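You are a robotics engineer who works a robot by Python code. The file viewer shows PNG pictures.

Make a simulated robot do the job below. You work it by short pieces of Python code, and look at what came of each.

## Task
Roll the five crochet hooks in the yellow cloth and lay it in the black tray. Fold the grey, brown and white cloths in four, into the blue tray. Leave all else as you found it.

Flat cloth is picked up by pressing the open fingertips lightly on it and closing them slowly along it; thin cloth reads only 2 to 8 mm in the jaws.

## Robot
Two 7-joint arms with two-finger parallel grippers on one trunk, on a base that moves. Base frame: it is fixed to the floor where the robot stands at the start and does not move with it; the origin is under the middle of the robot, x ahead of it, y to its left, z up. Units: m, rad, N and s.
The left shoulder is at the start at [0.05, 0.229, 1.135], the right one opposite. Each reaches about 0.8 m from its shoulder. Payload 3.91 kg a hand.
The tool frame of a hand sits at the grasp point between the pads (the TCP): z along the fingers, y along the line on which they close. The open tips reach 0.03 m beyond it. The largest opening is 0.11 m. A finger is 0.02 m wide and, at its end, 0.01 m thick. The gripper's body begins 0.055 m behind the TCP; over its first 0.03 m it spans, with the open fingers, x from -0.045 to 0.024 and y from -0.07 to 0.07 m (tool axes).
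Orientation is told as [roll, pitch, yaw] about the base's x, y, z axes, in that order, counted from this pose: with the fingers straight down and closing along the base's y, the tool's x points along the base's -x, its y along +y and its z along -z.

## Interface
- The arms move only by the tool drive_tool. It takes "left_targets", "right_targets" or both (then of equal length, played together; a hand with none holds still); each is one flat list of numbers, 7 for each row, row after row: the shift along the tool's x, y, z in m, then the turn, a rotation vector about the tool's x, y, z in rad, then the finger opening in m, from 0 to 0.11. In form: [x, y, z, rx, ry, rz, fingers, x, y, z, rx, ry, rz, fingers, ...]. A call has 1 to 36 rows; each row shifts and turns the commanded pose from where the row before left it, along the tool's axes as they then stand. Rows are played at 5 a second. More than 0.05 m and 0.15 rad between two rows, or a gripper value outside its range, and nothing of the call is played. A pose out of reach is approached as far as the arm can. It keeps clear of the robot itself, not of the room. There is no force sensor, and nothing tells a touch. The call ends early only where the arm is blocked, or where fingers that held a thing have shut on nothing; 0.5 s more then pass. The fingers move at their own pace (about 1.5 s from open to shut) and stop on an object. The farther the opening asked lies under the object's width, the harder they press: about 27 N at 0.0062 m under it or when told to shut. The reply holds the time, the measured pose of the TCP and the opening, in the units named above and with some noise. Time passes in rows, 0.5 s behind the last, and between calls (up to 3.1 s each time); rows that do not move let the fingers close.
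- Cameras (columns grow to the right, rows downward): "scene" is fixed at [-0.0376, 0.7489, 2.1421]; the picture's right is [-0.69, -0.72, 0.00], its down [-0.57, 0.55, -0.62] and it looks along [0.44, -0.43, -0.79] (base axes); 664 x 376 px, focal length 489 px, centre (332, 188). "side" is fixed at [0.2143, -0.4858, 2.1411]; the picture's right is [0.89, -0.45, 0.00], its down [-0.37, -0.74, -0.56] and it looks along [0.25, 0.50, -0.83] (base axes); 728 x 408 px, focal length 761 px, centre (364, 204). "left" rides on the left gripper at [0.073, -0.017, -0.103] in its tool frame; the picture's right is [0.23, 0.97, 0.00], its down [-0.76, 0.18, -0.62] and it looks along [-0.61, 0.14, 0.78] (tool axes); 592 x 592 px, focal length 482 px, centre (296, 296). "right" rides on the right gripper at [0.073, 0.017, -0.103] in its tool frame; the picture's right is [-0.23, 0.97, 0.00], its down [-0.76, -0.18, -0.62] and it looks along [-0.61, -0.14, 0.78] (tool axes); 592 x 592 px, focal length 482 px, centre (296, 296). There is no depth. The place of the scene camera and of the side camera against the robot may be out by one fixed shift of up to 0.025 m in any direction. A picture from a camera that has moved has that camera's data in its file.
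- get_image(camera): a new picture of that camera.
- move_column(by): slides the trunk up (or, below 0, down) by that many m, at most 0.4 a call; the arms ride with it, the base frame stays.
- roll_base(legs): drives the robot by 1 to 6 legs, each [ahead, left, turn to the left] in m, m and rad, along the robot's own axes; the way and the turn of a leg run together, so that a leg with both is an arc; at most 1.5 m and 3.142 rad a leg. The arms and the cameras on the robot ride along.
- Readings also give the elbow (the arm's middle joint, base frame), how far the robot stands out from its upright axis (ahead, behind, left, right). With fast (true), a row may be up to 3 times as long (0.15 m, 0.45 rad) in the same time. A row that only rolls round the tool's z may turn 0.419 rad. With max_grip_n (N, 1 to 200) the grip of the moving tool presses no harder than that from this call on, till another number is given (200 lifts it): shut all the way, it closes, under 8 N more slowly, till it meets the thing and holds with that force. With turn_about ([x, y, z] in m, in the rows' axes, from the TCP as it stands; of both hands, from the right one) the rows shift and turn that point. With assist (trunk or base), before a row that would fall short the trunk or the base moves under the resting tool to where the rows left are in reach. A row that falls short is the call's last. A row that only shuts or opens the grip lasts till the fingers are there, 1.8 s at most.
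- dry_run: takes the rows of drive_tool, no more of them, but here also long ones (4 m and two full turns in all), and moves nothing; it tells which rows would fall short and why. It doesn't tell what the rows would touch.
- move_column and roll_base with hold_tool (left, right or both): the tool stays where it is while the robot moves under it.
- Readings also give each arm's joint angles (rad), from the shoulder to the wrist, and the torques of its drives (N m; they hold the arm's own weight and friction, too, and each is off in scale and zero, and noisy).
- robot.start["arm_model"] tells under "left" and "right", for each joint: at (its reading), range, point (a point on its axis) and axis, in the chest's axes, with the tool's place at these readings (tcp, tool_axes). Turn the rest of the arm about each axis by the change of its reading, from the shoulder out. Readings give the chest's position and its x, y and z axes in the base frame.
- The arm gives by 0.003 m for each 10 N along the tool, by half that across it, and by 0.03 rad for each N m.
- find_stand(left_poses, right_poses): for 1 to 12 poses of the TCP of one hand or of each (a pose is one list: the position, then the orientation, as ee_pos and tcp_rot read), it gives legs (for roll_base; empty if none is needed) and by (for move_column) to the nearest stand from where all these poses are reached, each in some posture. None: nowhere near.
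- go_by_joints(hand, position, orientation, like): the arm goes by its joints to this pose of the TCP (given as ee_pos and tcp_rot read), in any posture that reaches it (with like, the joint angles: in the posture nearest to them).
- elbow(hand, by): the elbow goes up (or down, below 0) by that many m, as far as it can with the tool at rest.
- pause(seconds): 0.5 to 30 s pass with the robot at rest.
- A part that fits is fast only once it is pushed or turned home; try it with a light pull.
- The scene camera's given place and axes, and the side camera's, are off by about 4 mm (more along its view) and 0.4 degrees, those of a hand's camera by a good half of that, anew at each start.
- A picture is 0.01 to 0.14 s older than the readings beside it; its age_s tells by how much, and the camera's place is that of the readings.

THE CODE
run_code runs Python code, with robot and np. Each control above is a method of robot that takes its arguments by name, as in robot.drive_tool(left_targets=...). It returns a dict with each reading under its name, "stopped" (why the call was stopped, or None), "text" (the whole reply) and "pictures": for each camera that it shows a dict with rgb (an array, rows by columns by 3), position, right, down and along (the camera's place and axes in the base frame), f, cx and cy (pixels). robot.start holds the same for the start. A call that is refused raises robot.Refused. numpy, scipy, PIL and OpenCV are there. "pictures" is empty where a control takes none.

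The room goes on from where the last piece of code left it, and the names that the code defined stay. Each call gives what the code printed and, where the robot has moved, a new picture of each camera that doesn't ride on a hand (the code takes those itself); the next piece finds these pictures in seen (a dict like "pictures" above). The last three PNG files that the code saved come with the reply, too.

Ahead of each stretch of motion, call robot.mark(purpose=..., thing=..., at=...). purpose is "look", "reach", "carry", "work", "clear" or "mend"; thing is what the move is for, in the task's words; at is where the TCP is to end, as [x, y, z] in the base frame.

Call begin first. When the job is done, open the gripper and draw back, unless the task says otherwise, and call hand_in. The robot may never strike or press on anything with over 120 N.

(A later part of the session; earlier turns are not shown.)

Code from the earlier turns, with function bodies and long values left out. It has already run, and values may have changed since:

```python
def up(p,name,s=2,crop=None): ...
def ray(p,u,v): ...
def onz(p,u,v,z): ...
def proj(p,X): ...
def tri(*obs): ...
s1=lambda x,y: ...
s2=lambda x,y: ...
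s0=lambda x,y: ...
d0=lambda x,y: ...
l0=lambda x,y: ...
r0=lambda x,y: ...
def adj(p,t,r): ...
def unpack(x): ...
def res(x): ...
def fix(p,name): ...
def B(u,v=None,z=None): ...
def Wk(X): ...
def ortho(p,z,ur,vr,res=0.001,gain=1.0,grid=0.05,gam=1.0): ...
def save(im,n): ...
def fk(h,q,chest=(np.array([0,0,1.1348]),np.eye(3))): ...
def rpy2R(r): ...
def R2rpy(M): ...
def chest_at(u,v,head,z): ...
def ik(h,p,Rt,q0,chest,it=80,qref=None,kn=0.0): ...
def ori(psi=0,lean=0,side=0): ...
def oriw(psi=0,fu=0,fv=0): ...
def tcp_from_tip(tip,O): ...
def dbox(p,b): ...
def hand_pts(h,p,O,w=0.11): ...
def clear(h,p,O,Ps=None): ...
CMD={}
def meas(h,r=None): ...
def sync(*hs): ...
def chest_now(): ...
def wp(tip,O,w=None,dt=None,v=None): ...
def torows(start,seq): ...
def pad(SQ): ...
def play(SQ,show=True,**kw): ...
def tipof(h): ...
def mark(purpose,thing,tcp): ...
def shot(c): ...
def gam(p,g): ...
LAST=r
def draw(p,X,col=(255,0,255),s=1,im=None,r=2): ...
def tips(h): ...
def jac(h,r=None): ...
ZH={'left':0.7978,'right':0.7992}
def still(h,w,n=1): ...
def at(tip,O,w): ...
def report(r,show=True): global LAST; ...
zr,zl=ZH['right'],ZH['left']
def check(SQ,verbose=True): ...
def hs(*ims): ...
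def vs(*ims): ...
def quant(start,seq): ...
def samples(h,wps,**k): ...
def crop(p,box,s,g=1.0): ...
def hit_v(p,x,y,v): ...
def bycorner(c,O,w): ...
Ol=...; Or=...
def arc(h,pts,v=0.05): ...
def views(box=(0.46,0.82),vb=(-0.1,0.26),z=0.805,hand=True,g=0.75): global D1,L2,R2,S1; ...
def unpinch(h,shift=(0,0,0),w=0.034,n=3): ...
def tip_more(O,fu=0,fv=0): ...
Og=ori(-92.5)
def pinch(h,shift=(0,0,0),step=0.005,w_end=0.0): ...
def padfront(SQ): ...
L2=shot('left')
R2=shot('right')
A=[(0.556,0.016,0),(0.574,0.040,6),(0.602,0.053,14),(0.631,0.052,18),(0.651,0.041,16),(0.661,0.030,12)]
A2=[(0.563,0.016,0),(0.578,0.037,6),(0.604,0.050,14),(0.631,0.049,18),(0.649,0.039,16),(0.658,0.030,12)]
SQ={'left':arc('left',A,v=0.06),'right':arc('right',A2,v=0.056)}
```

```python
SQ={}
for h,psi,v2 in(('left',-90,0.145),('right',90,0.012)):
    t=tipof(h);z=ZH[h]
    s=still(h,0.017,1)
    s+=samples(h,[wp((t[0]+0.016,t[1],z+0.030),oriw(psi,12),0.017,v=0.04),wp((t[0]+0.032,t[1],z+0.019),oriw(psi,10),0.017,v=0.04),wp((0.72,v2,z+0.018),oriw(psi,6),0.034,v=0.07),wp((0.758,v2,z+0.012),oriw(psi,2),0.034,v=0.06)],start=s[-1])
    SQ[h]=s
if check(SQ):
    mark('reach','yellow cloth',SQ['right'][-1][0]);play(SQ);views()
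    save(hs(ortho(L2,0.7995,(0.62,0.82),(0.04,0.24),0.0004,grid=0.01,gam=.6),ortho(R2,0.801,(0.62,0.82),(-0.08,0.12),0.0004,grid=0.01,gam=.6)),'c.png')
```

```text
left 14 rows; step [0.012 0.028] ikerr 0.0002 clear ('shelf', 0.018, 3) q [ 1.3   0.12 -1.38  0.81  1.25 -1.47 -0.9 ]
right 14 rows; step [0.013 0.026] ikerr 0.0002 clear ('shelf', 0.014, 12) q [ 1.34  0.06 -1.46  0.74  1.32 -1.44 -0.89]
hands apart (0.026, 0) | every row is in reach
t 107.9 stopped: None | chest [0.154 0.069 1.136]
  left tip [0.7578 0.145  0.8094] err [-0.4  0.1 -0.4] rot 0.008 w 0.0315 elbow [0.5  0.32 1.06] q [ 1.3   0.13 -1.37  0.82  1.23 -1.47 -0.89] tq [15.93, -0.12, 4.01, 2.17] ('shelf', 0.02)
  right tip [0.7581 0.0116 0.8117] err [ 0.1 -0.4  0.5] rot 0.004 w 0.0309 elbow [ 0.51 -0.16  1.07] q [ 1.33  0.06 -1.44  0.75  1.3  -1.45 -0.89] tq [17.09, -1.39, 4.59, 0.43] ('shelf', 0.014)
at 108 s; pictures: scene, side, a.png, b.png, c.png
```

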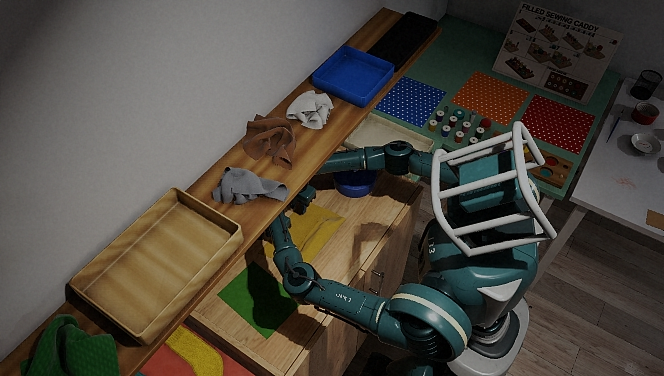

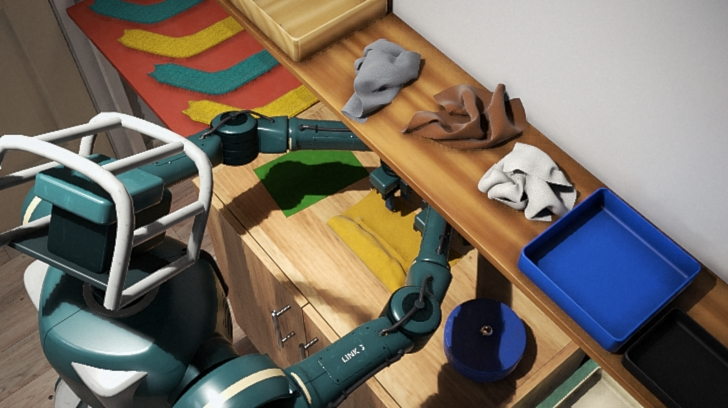

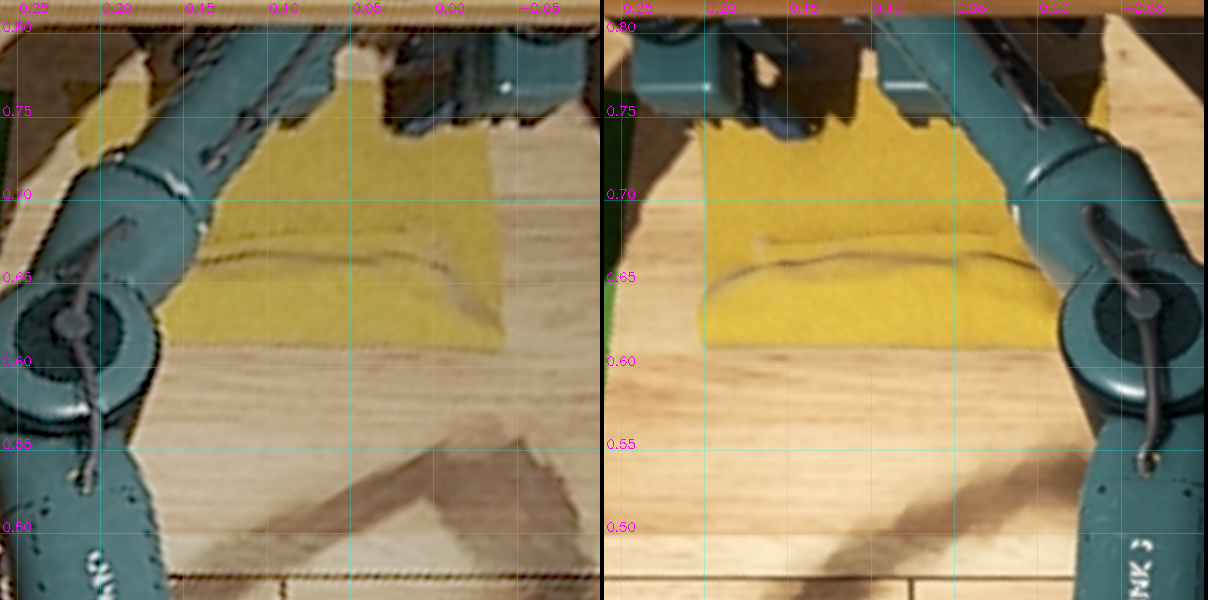

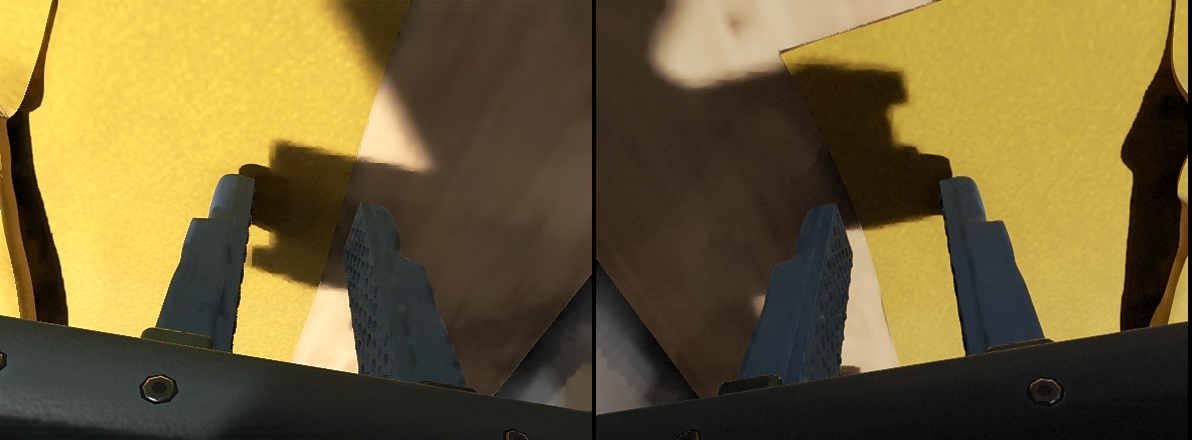

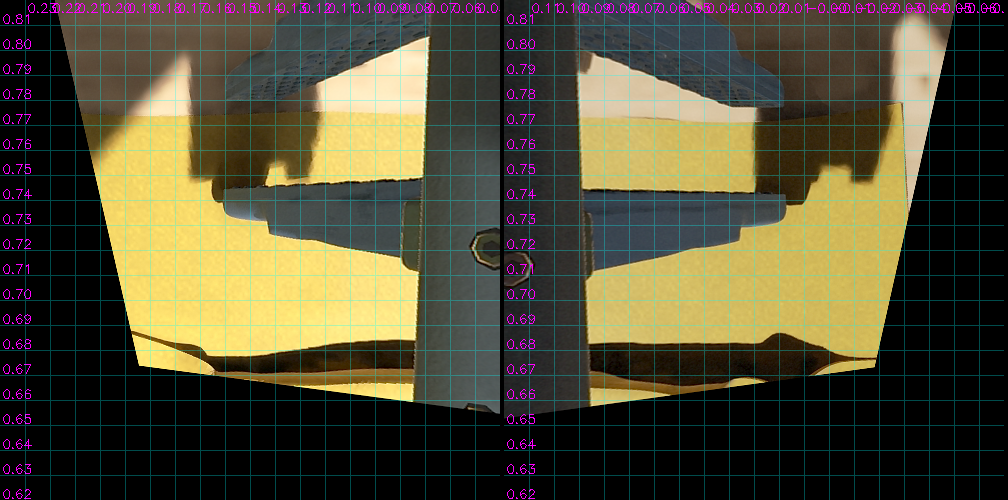

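```python
SQ={'left':samples('left',[wp((0.7615,0.145,zl-0.0007),oriw(-90,0.5),v=0.03)]),'right':samples('right',[wp((0.7605,0.012,zr-0.0007),oriw(90,0.5),v=0.03)])}
if check(SQ):
    mark('reach','yellow cloth',SQ['right'][-1][0]);play(SQ)
    L2=shot('left');R2=shot('right');save(hs(gam(L2,.7)['rgb'],gam(R2,.7)['rgb'])[:440],'b.png')
```

```text
left 5 rows; step [0.004 0.009] ikerr 0.0002 clear ('shelf', 0.02, 0) q [ 1.29  0.07 -1.37  0.69  1.25 -1.46 -0.96]
right 5 rows; step [0.004 0.009] ikerr 0.0002 clear ('shelf', 0.015, 0) q [ 1.32  0.01 -1.44  0.62  1.31 -1.43 -0.96]
hands apart (0.033, 0) | every row is in reach
t 109.4 stopped: None | chest [0.153 0.069 1.137]
  left tip [0.761  0.1453 0.8002] err [-0.4  0.3  3.1] rot 0.002 w 0.0318 elbow [0.5  0.3  1.06] q [ 1.29  0.07 -1.36  0.68  1.25 -1.47 -0.97] tq [13.73, -0.73, 2.58, 0.89] ('shelf', 0.024)
  right tip [0.7606 0.0119 0.8002] err [ 0.  -0.   1.7] rot 0.004 w 0.0307 elbow [ 0.5  -0.14  1.06] q [ 1.32  0.01 -1.44  0.62  1.31 -1.44 -0.96] tq [15.75, -1.11, 3.5, 0.25] ('shelf', 0.022)
at 109 s; pictures: scene, side, b.png
```

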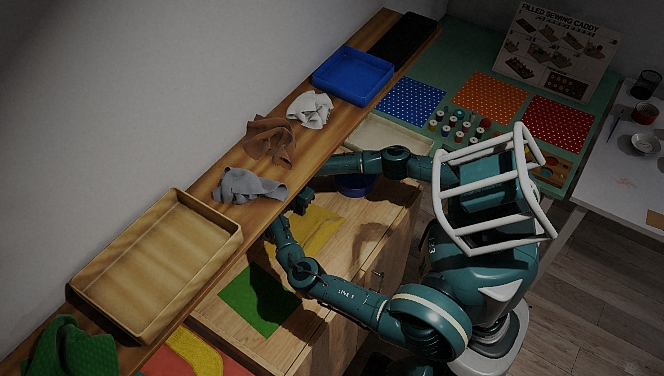

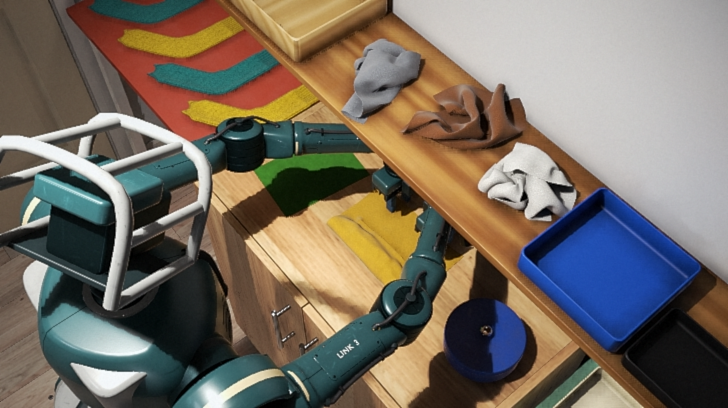

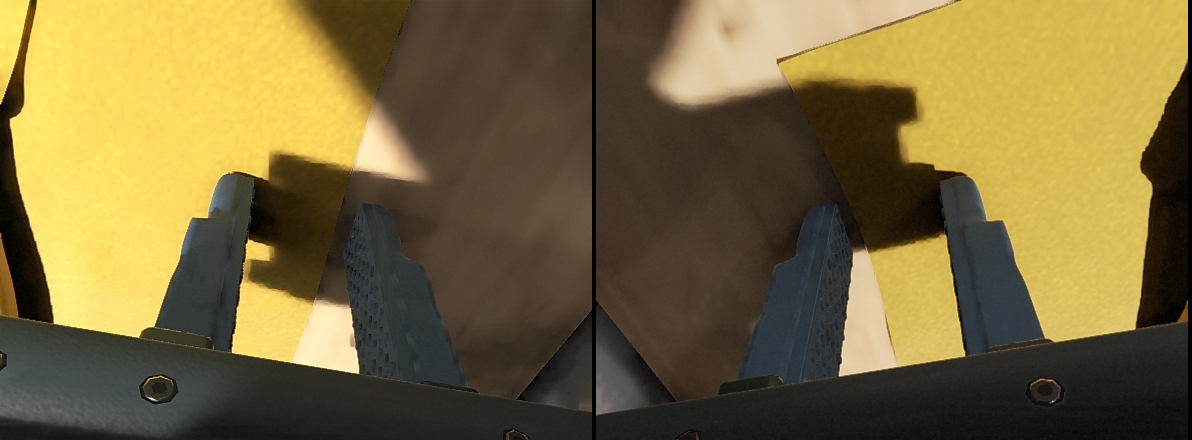

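```python
SQ=padfront({'left':pinch('left',(-0.012,0,0.001)),'right':pinch('right',(-0.012,0,0))})
mark('work','yellow cloth',SQ['right'][-1][0]);play(SQ)
if all(0.0015<LAST[h+'_width']<0.01 for h in SQ):
    A=[(0.746,0.013,9),(0.726,0.031,20),(0.69,0.039,22),(0.65,0.037,20),(0.618,0.032,15)]
    SQ={h:arc(h,A,v=0.06) for h in('left','right')}
    if check(SQ):
        mark('work','yellow cloth',SQ['right'][-1][0]);play(SQ);views()
```

```text
t 115.8 stopped: None | chest [0.154 0.069 1.136]
  left tip [0.7493 0.1452 0.8001] err [-0.2  0.2  2. ] rot 0.002 w 0.0072 elbow [0.5  0.32 1.05] q [ 1.27  0.13 -1.36  0.81  1.24 -1.48 -0.9 ] tq [14.53, 0.0, 3.22, 1.28] ('shelf', 0.028)
  right tip [0.7483 0.0115 0.7998] err [-0.2 -0.5  1.3] rot 0.002 w 0.0078 elbow [ 0.5  -0.16  1.06] q [ 1.31  0.07 -1.44  0.76  1.3  -1.45 -0.89] tq [15.39, -1.35, 4.14, 0.15] ('shelf', 0.024)
left 15 rows; step [0.012 0.091] ikerr 0.0002 clear ('shelf', 0.02, 4) q [ 1.2   0.51 -1.44  1.85  0.99 -1.54 -0.26]
right 15 rows; step [0.012 0.091] ikerr 0.0002 clear ('shelf', 0.019, 4) q [ 1.28  0.45 -1.53  1.81  1.04 -1.5  -0.2 ]
hands apart (0.033, 0) | every row is in reach
t 119.3 stopped: None | chest [0.154 0.069 1.137]
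  left tip [0.6182 0.1457 0.8287] err [ 0.1  0.6 -1.1] rot 0.004 w 0.007 elbow [0.47 0.43 1.04] q [ 1.22  0.51 -1.46  1.85  1.   -1.52 -0.24] tq [12.25, 0.1, 5.98, 1.76] ('shelf', 0.065)
  right tip [0.6192 0.0122 0.8313] err [1.1 0.1 0.1] rot 0.004 w 0.0075 elbow [ 0.48 -0.28  1.06] q [ 1.31  0.45 -1.56  1.81  1.06 -1.47 -0.19] tq [12.91, -0.61, 6.71, -0.11] ('shelf', 0.062)
at 119 s; pictures: scene, side, a.png, b.png
```

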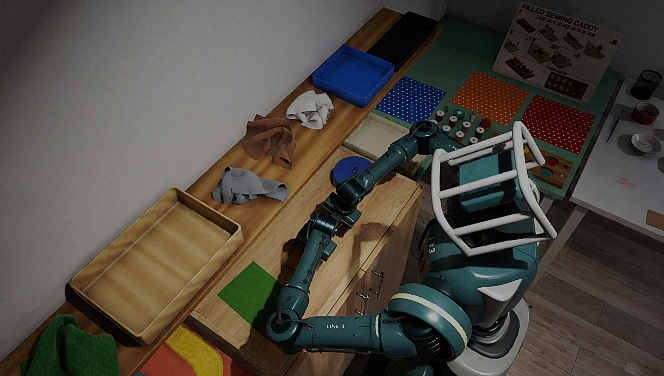

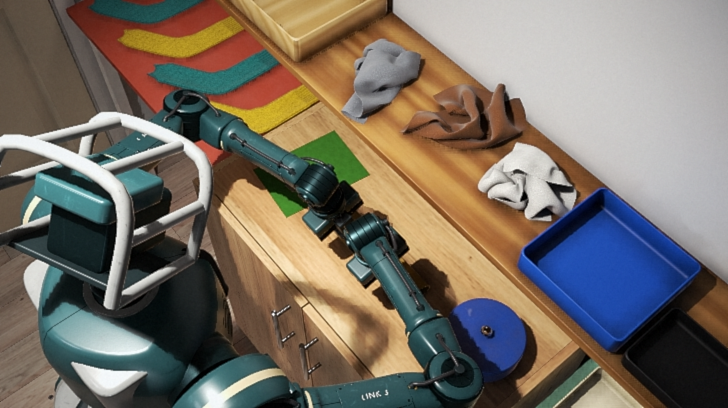

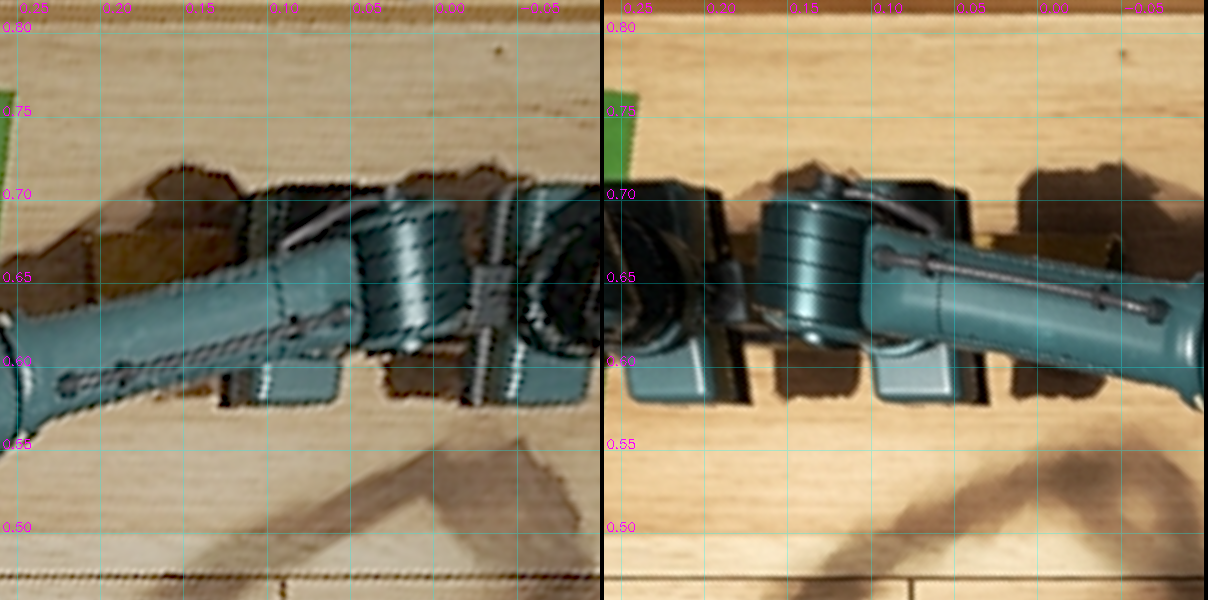

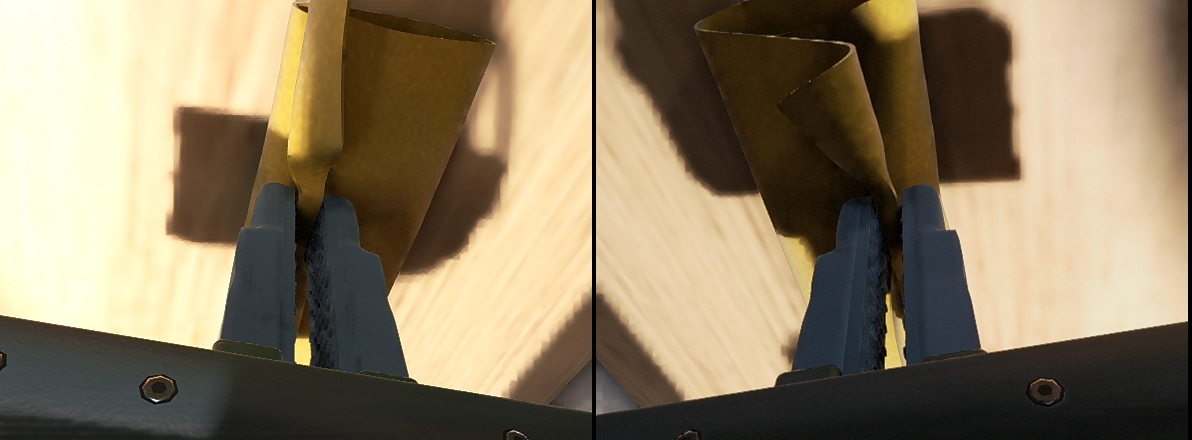

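```python
A=[(0.600,0.027,12),(0.588,0.014,8)]
SQ={h:arc(h,A,v=0.04) for h in('left','right')}
if check(SQ):
    mark('work','yellow cloth',SQ['right'][-1][0]);play(SQ);views()
    save(hs(ortho(L2,0.81,(0.54,0.72),(0.04,0.24),0.0004,grid=0.01,gam=.6),ortho(R2,0.81,(0.54,0.72),(-0.08,0.12),0.0004,grid=0.01,gam=.6)),'c.png')
```

```text
left 7 rows; step [0.007 0.028] ikerr 0.0001 clear ('shelf', 0.064, 0) q [ 1.18  0.51 -1.46  1.85  1.09 -1.55 -0.25]
right 7 rows; step [0.007 0.028] ikerr 0.0001 clear ('shelf', 0.063, 0) q [ 1.27  0.45 -1.56  1.81  1.14 -1.49 -0.19]
hands apart (0.033, 0) | every row is in reach
t 121.0 stopped: None | chest [0.154 0.069 1.137]
  left tip [0.5882 0.145  0.8111] err [ 0.1  0.1 -0.7] rot 0.006 w 0.0072 elbow [0.46 0.43 1.03] q [ 1.18  0.51 -1.46  1.85  1.08 -1.55 -0.25] tq [11.83, 0.58, 5.67, 2.41] ('shelf', 0.075)
  right tip [0.5887 0.0121 0.8138] err [0.6 0.2 0.6] rot 0.003 w 0.0075 elbow [ 0.48 -0.28  1.05] q [ 1.27  0.45 -1.56  1.81  1.14 -1.49 -0.2 ] tq [12.72, -1.1, 6.6, 0.2] ('shelf', 0.072)
at 121 s; pictures: scene, side, a.png, b.png, c.png
```

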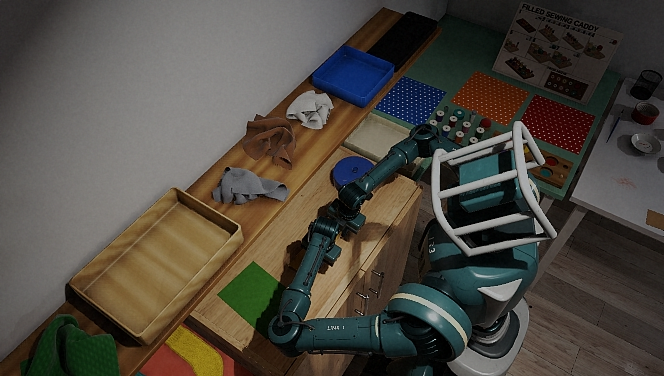

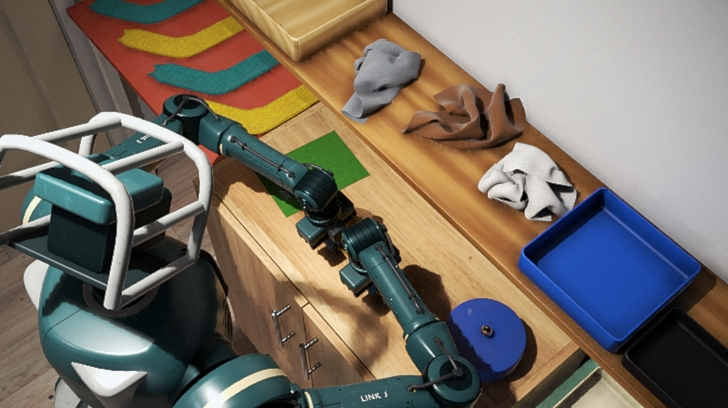

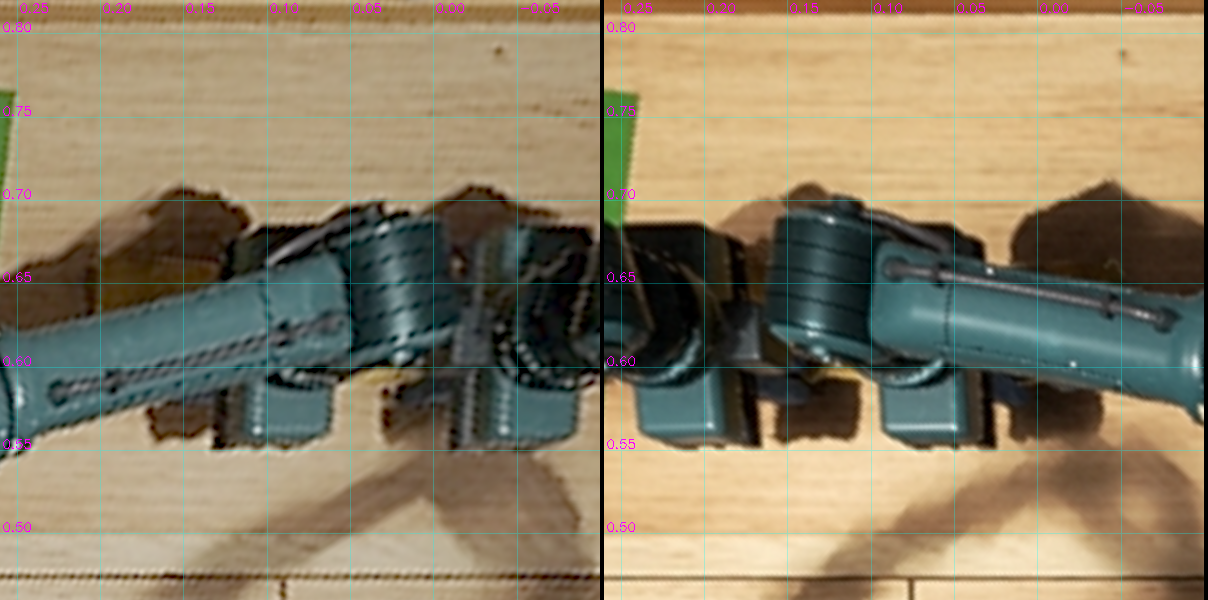

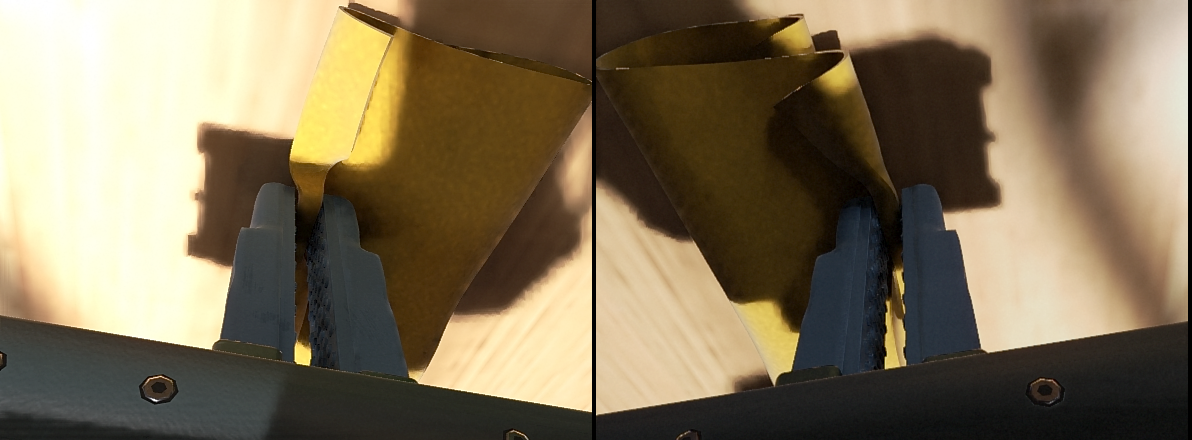

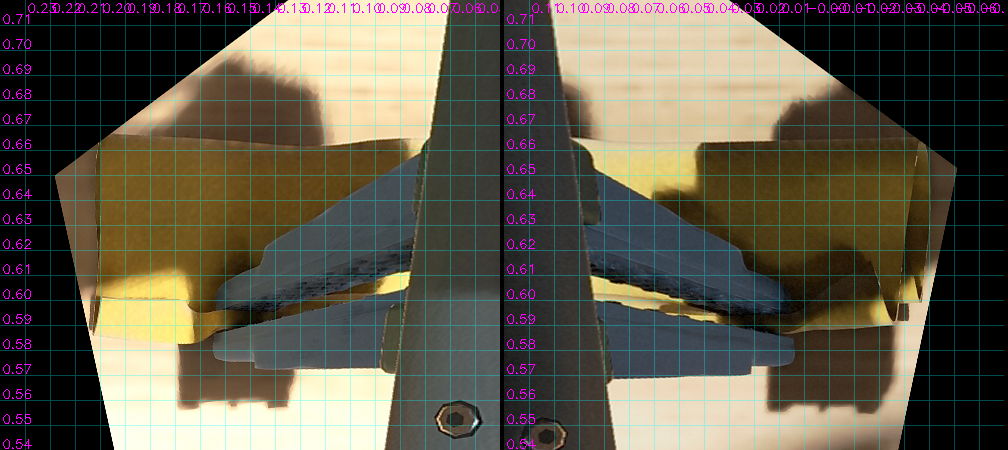

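```python
SQ={}
for h,psi in(('left',-90),('right',90)):
    t=tipof(h);z=ZH[h]
    s=[at((t[0]-0.002,t[1],z+0.009),oriw(psi,6),t[2]*0+0.0),at((t[0]-0.003,t[1],z+0.007),oriw(psi,4),0.019)]
    W_=[wp((t[0]-0.035,t[1],z+0.006),oriw(psi,0),0.019,v=0.05),wp((t[0]-0.045,t[1],z+0.03),oriw(psi,0),0.019,v=0.08)]
    W_+=[wp((0.55,0.30,z+0.07),oriw(psi,0),0.034)] if h=='left' else [wp((0.575,-0.02,z+0.06),oriw(psi,8),0.07,v=0.08)]
    SQ[h]=s+samples(h,W_,start=s[-1])
if check(SQ):
    mark('clear','yellow cloth',SQ['right'][-1][0]);play(SQ);views()
```

```text
left 14 rows; step [0.033 0.035] ikerr 0.0001 clear ('shelf', 0.057, 12) q [ 1.22  1.   -1.32  2.06  1.38 -1.62 -0.54]
right 14 rows; step [0.016 0.042] ikerr 0.0002 clear ('shelf', 0.064, 11) q [ 1.34  0.57 -1.5   1.96  1.23 -1.57 -0.19]
hands apart (0.033, 0) | every row is in reach
t 124.3 stopped: None | chest [0.154 0.069 1.136]
  left tip [0.5502 0.301  0.8675] err [ 0.2  1.  -0.3] rot 0.0 w 0.0312 elbow [0.38 0.55 1.08] q [ 1.22  1.   -1.32  2.06  1.38 -1.62 -0.54] tq [10.36, 1.47, 5.83, 1.39] ('shelf', 0.056)
  right tip [ 0.5757 -0.0209  0.8598] err [ 0.7 -1.   0.6] rot 0.002 w 0.0698 elbow [ 0.47 -0.31  1.08] q [ 1.35  0.57 -1.51  1.96  1.24 -1.56 -0.2 ] tq [11.87, -1.16, 6.49, -0.13] ('shelf', 0.064)
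at 124 s; pictures: scene, side, a.png, b.png
```

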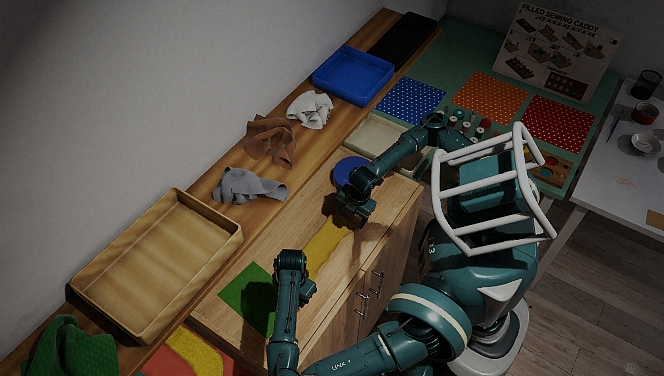

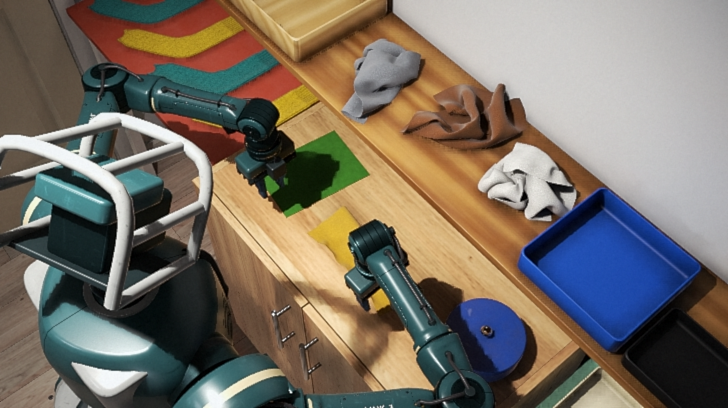

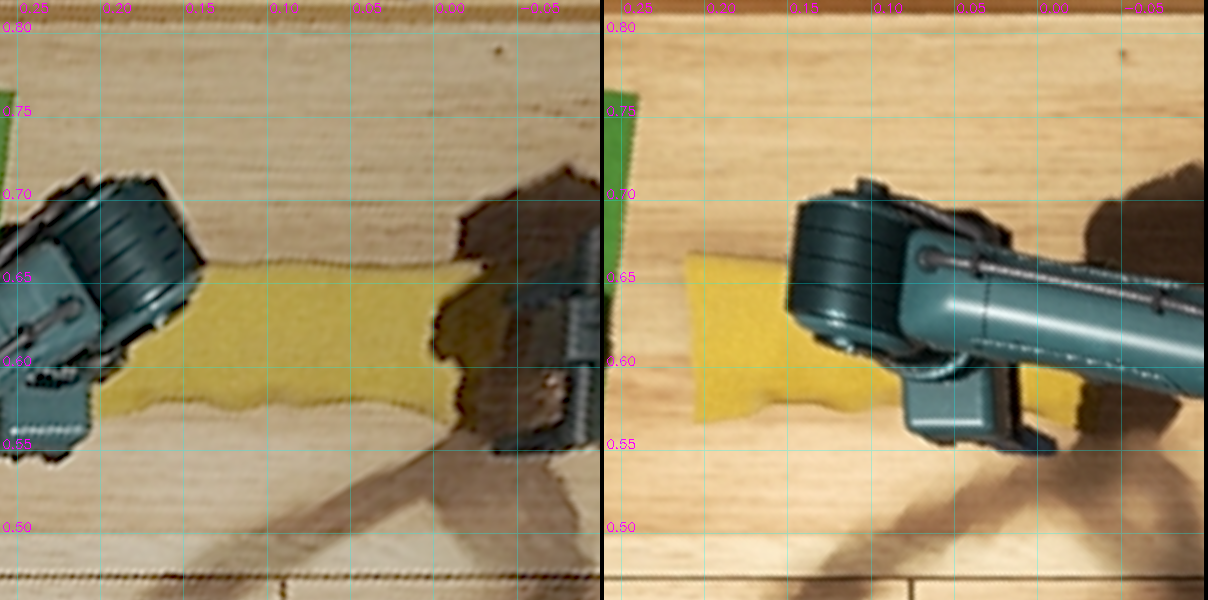

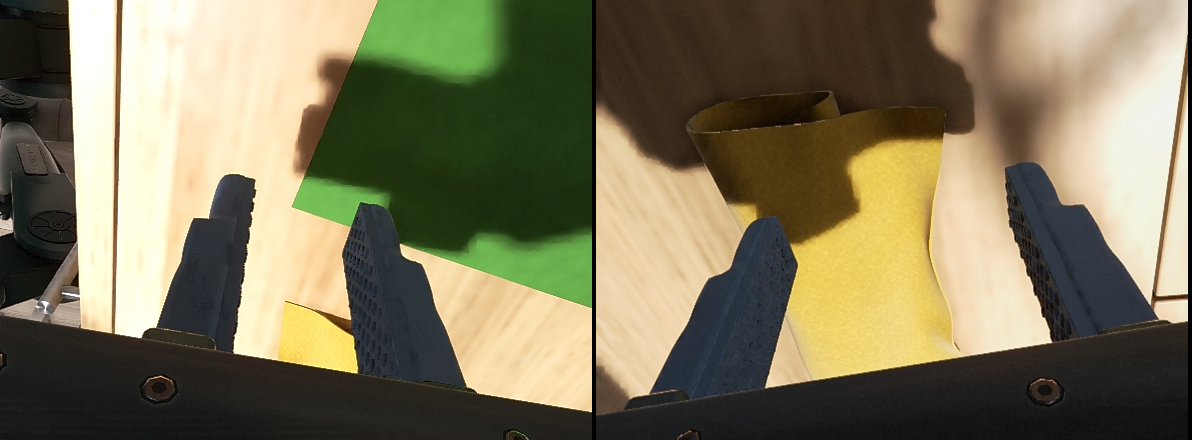

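```python
save(crop(R2,(60,60,380,200),5,0.45),'c.png')
SQ={'right':samples('right',[wp((0.622,0.078,zr+0.05),oriw(90,13),0.088,v=0.11),wp((0.628,0.08,zr+0.03),oriw(90,6),0.088,v=0.06),wp((0.628,0.08,zr+0.0035),oriw(90,0),0.088,v=0.05)])}
if check(SQ):
    mark('reach','yellow cloth roll',SQ['right'][-1][0]);play(SQ)
    R2=shot('right');save(gam(R2,.7)['rgb'],'b.png')
```

```text
right 12 rows; step [0.021 0.056] ikerr 0.0002 clear ('shelf', 0.028, 8) q [ 1.28  0.16 -1.53  1.35  1.29 -1.51 -0.38]
hands apart (0.126, 11) | every row is in reach
t 127.0 stopped: None | chest [0.154 0.069 1.136]
  left tip [0.5502 0.3005 0.8674] err [ 0.2  0.5 -0.4] rot 0.0 w 0.0312 elbow [0.38 0.55 1.08] q [ 1.22  1.   -1.32  2.06  1.38 -1.62 -0.54] tq [9.91, 1.99, 5.7, 1.11] ('shelf', 0.056)
  right tip [0.6291 0.0789 0.8027] err [ 1.1 -1.2  0. ] rot 0.003 w 0.0877 elbow [ 0.5  -0.19  1.04] q [ 1.27  0.16 -1.51  1.35  1.28 -1.52 -0.38] tq [13.95, -1.92, 5.94, 0.42] ('shelf', 0.037)
at 127 s; pictures: scene, side, c.png, b.png
```

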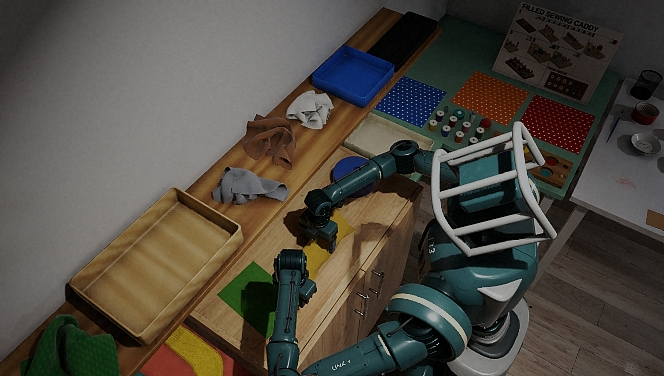

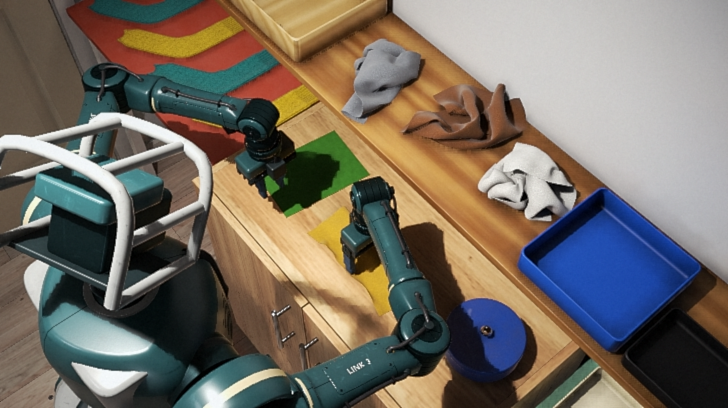

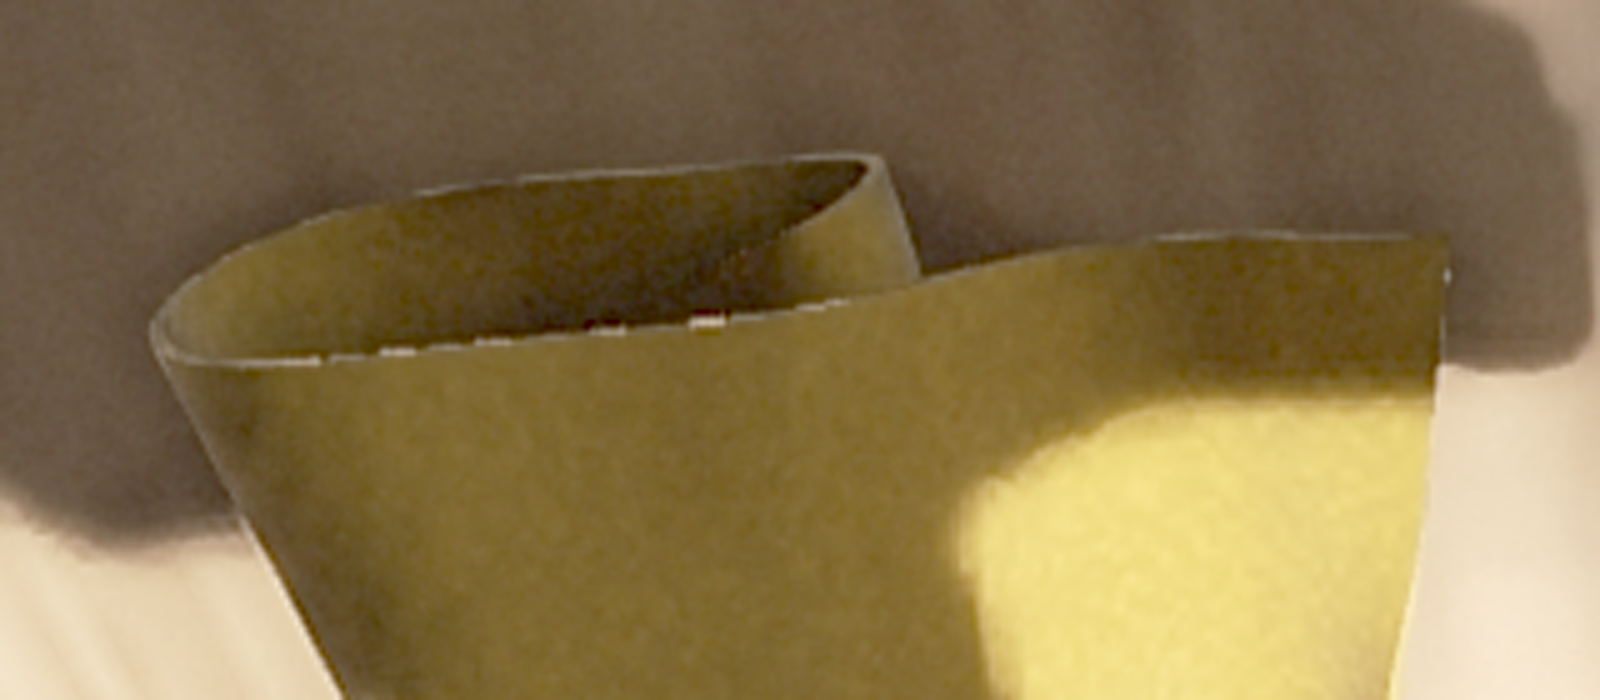

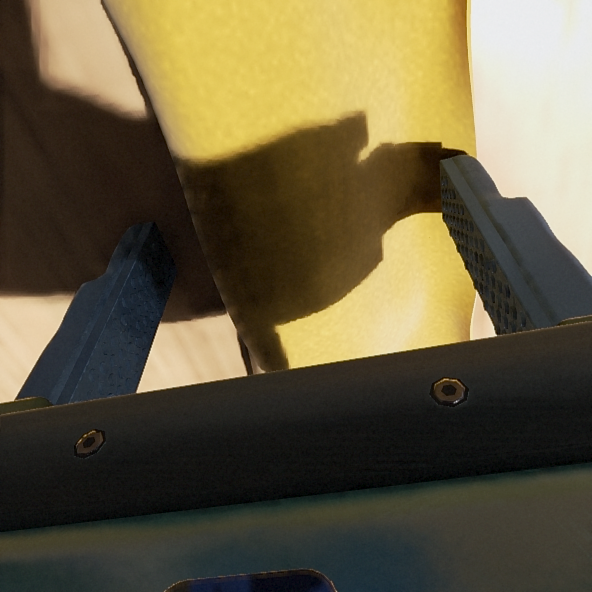

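```python
p,O,w=CMD['right']
ws=[0.080,0.072,0.064,0.056,0.049,0.043,0.037,0.02]
SQ={'right':[(p+np.array([0.003,0,-0.0005])*min(1,(i+1)/6),O,x) for i,x in enumerate(ws)]}
mark('reach','yellow cloth roll',SQ['right'][-1][0]);play(SQ,max_grip_n=14);views()
```

```text
t 130.5 stopped: None | chest [0.154 0.069 1.136]
  left tip [0.5496 0.3004 0.8675] err [-0.4  0.4 -0.3] rot 0.0 w 0.0312 elbow [0.38 0.55 1.08] q [ 1.22  1.   -1.32  2.06  1.38 -1.62 -0.54] tq [10.01, 1.98, 5.61, 1.14] ('shelf', 0.057)
  right tip [0.6309 0.0796 0.8033] err [ 0.1 -0.3  1.1] rot 0.006 w 0.0381 elbow [ 0.5  -0.19  1.05] q [ 1.27  0.16 -1.51  1.33  1.28 -1.52 -0.4 ] tq [13.68, -1.57, 5.94, -0.01] ('shelf', 0.036)
at 131 s; pictures: scene, side, a.png, b.png
```

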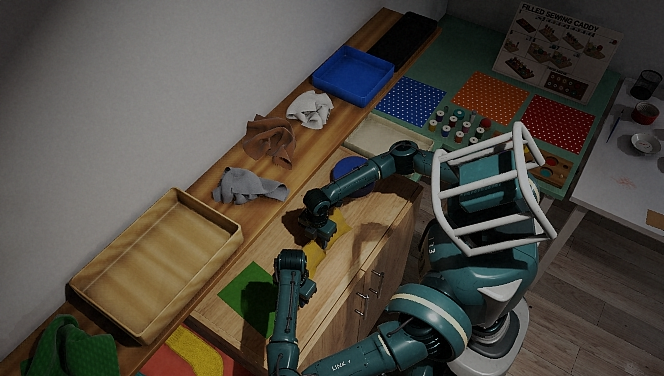

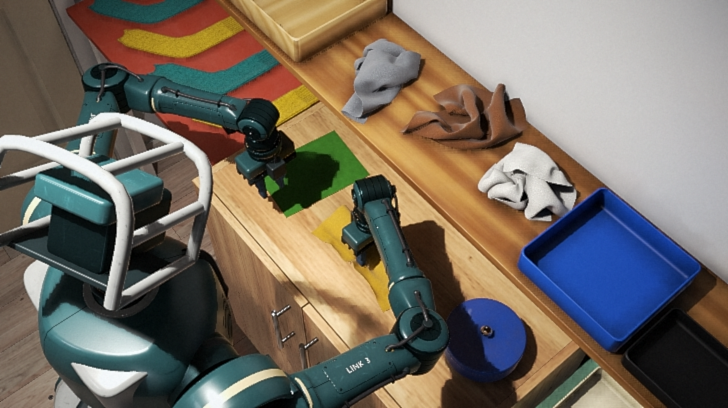

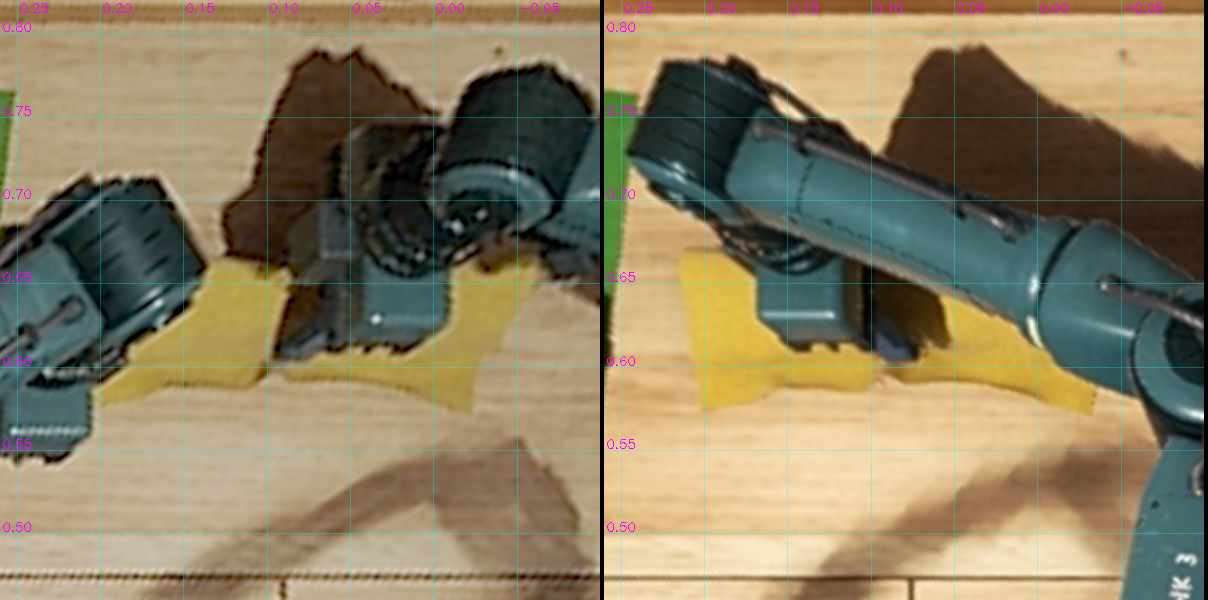

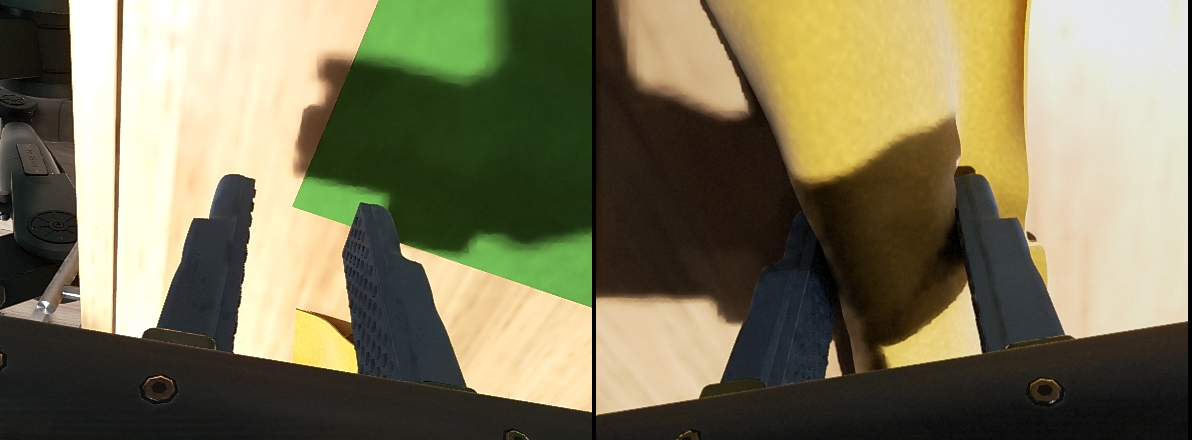

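```python
SQ={'right':samples('right',[wp((0.628,0.078,zr+0.025),oriw(90,8),v=0.05),wp((0.60,0.06,zr+0.075),oriw(90,24),v=0.1),wp((0.575,0.02,zr+0.14),oriw(90,35),v=0.12)])}
if check(SQ):
    mark('carry','yellow cloth roll',SQ['right'][-1][0]);play(SQ);views(z=0.94,box=(0.45,0.7),vb=(-0.18,0.22))
```

```text
right 11 rows; step [0.023 0.085] ikerr 0.0001 clear ('shelf', 0.034, 1) q [ 1.48  0.45 -1.55  2.23  0.89 -1.72  0.14]
hands apart (0.126, 0) | every row is in reach
t 136.1 stopped: None | chest [0.154 0.069 1.136]
  left tip [0.5501 0.3004 0.8674] err [ 0.1  0.4 -0.4] rot 0.0 w 0.0312 elbow [0.38 0.55 1.08] q [ 1.22  1.   -1.32  2.06  1.38 -1.62 -0.54] tq [9.92, 1.87, 5.7, 1.14] ('shelf', 0.057)
  right tip [0.5759 0.0202 0.9398] err [1.  0.2 0.6] rot 0.005 w 0.0376 elbow [ 0.49 -0.28  1.11] q [ 1.49  0.45 -1.56  2.22  0.9  -1.71  0.14] tq [12.02, -0.32, 6.63, -1.06] ('shelf', 0.09)
at 136 s; pictures: scene, side, a.png, b.png
```

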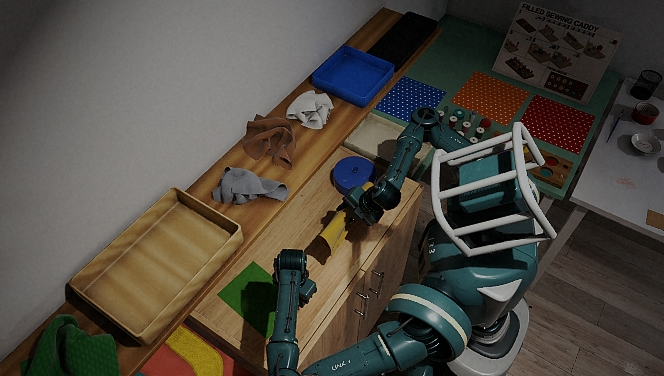

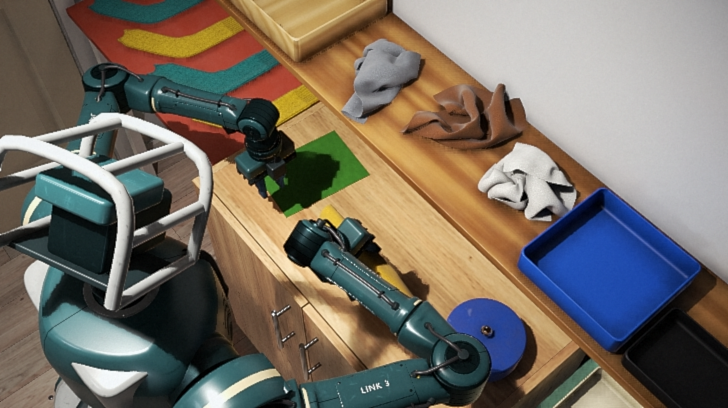

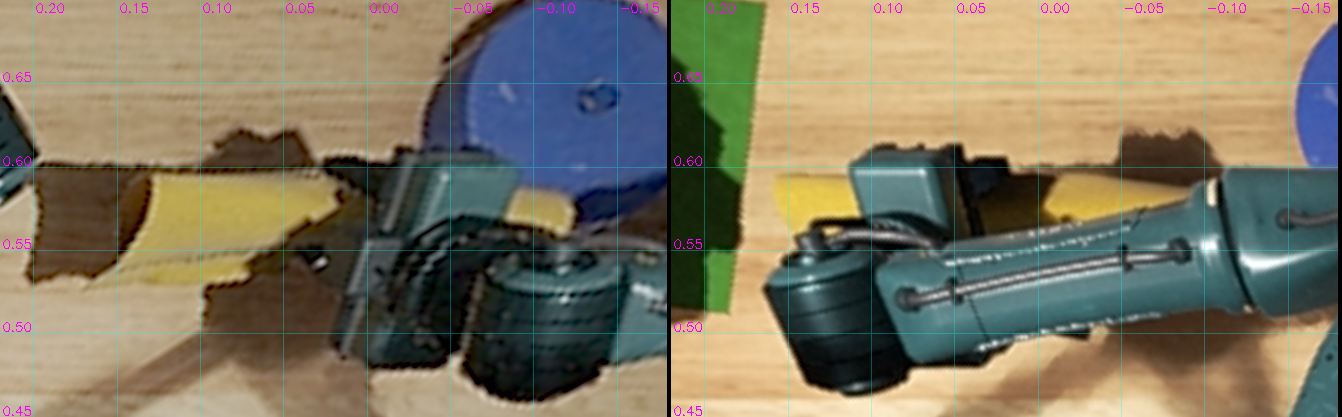

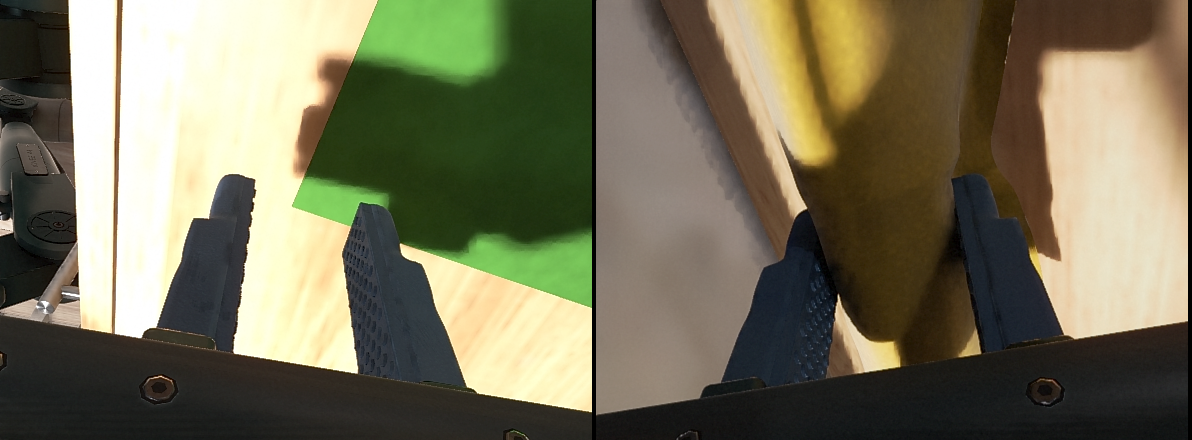

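```python
SQ={'right':samples('right',[wp((0.575,-0.12,1.08),oriw(90,35)),wp((0.585,-0.26,1.20),oriw(90,35)),wp((0.64,-0.33,1.235),oriw(90,35))],v=0.17)}
if check(SQ):
    mark('carry','yellow cloth roll',(0.73,-0.57,1.2));play(SQ)
    r=robot.roll_base(legs=[[0,-0.22,0]]);LAST=r;sync();report(r)
    views(z=1.15,box=(0.55,0.9),vb=(-0.78,-0.38))
```

```text
right 17 rows; step [0.032 0.   ] ikerr 0.0002 clear ('shelf', 0.071, 3) q [ 1.94  1.14 -1.08  1.61  1.48 -1.84 -1.14]
hands apart (0.192, 0) | every row is in reach
t 140.4 stopped: None | chest [0.154 0.069 1.135]
  left tip [0.5501 0.3003 0.8675] err [ 0.1  0.3 -0.3] rot 0.0 w 0.0312 elbow [0.38 0.55 1.08] q [ 1.22  1.   -1.32  2.06  1.38 -1.62 -0.54] tq [10.16, 2.04, 5.74, 1.27] ('shelf', 0.057)
  right tip [ 0.6416 -0.3306  1.2347] err [ 1.6 -0.7 -0.3] rot 0.005 w 0.0374 elbow [ 0.34 -0.43  1.2 ] q [ 1.94  1.14 -1.09  1.61  1.48 -1.83 -1.14] tq [9.48, -2.89, 5.7, -1.37] ('blue', 0.151)
t 143.1 stopped: None | chest [ 0.154 -0.153  1.135]
  left tip [0.5495 0.0784 0.8674] err [0. 0. 0.] rot 0.0 w 0.0312 elbow [0.38 0.33 1.08] q [ 1.22  1.   -1.32  2.06  1.38 -1.62 -0.54] tq [9.83, 2.37, 5.82, 1.15] ('shelf', 0.057)
  right tip [ 0.6411 -0.5525  1.2346] err [0. 0. 0.] rot 0.0 w 0.0374 elbow [ 0.34 -0.66  1.2 ] q [ 1.94  1.14 -1.09  1.61  1.48 -1.83 -1.14] tq [9.68, -3.54, 5.48, -1.31] ('black', 0.167)
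at 143 s; pictures: scene, side, a.png, b.png
```

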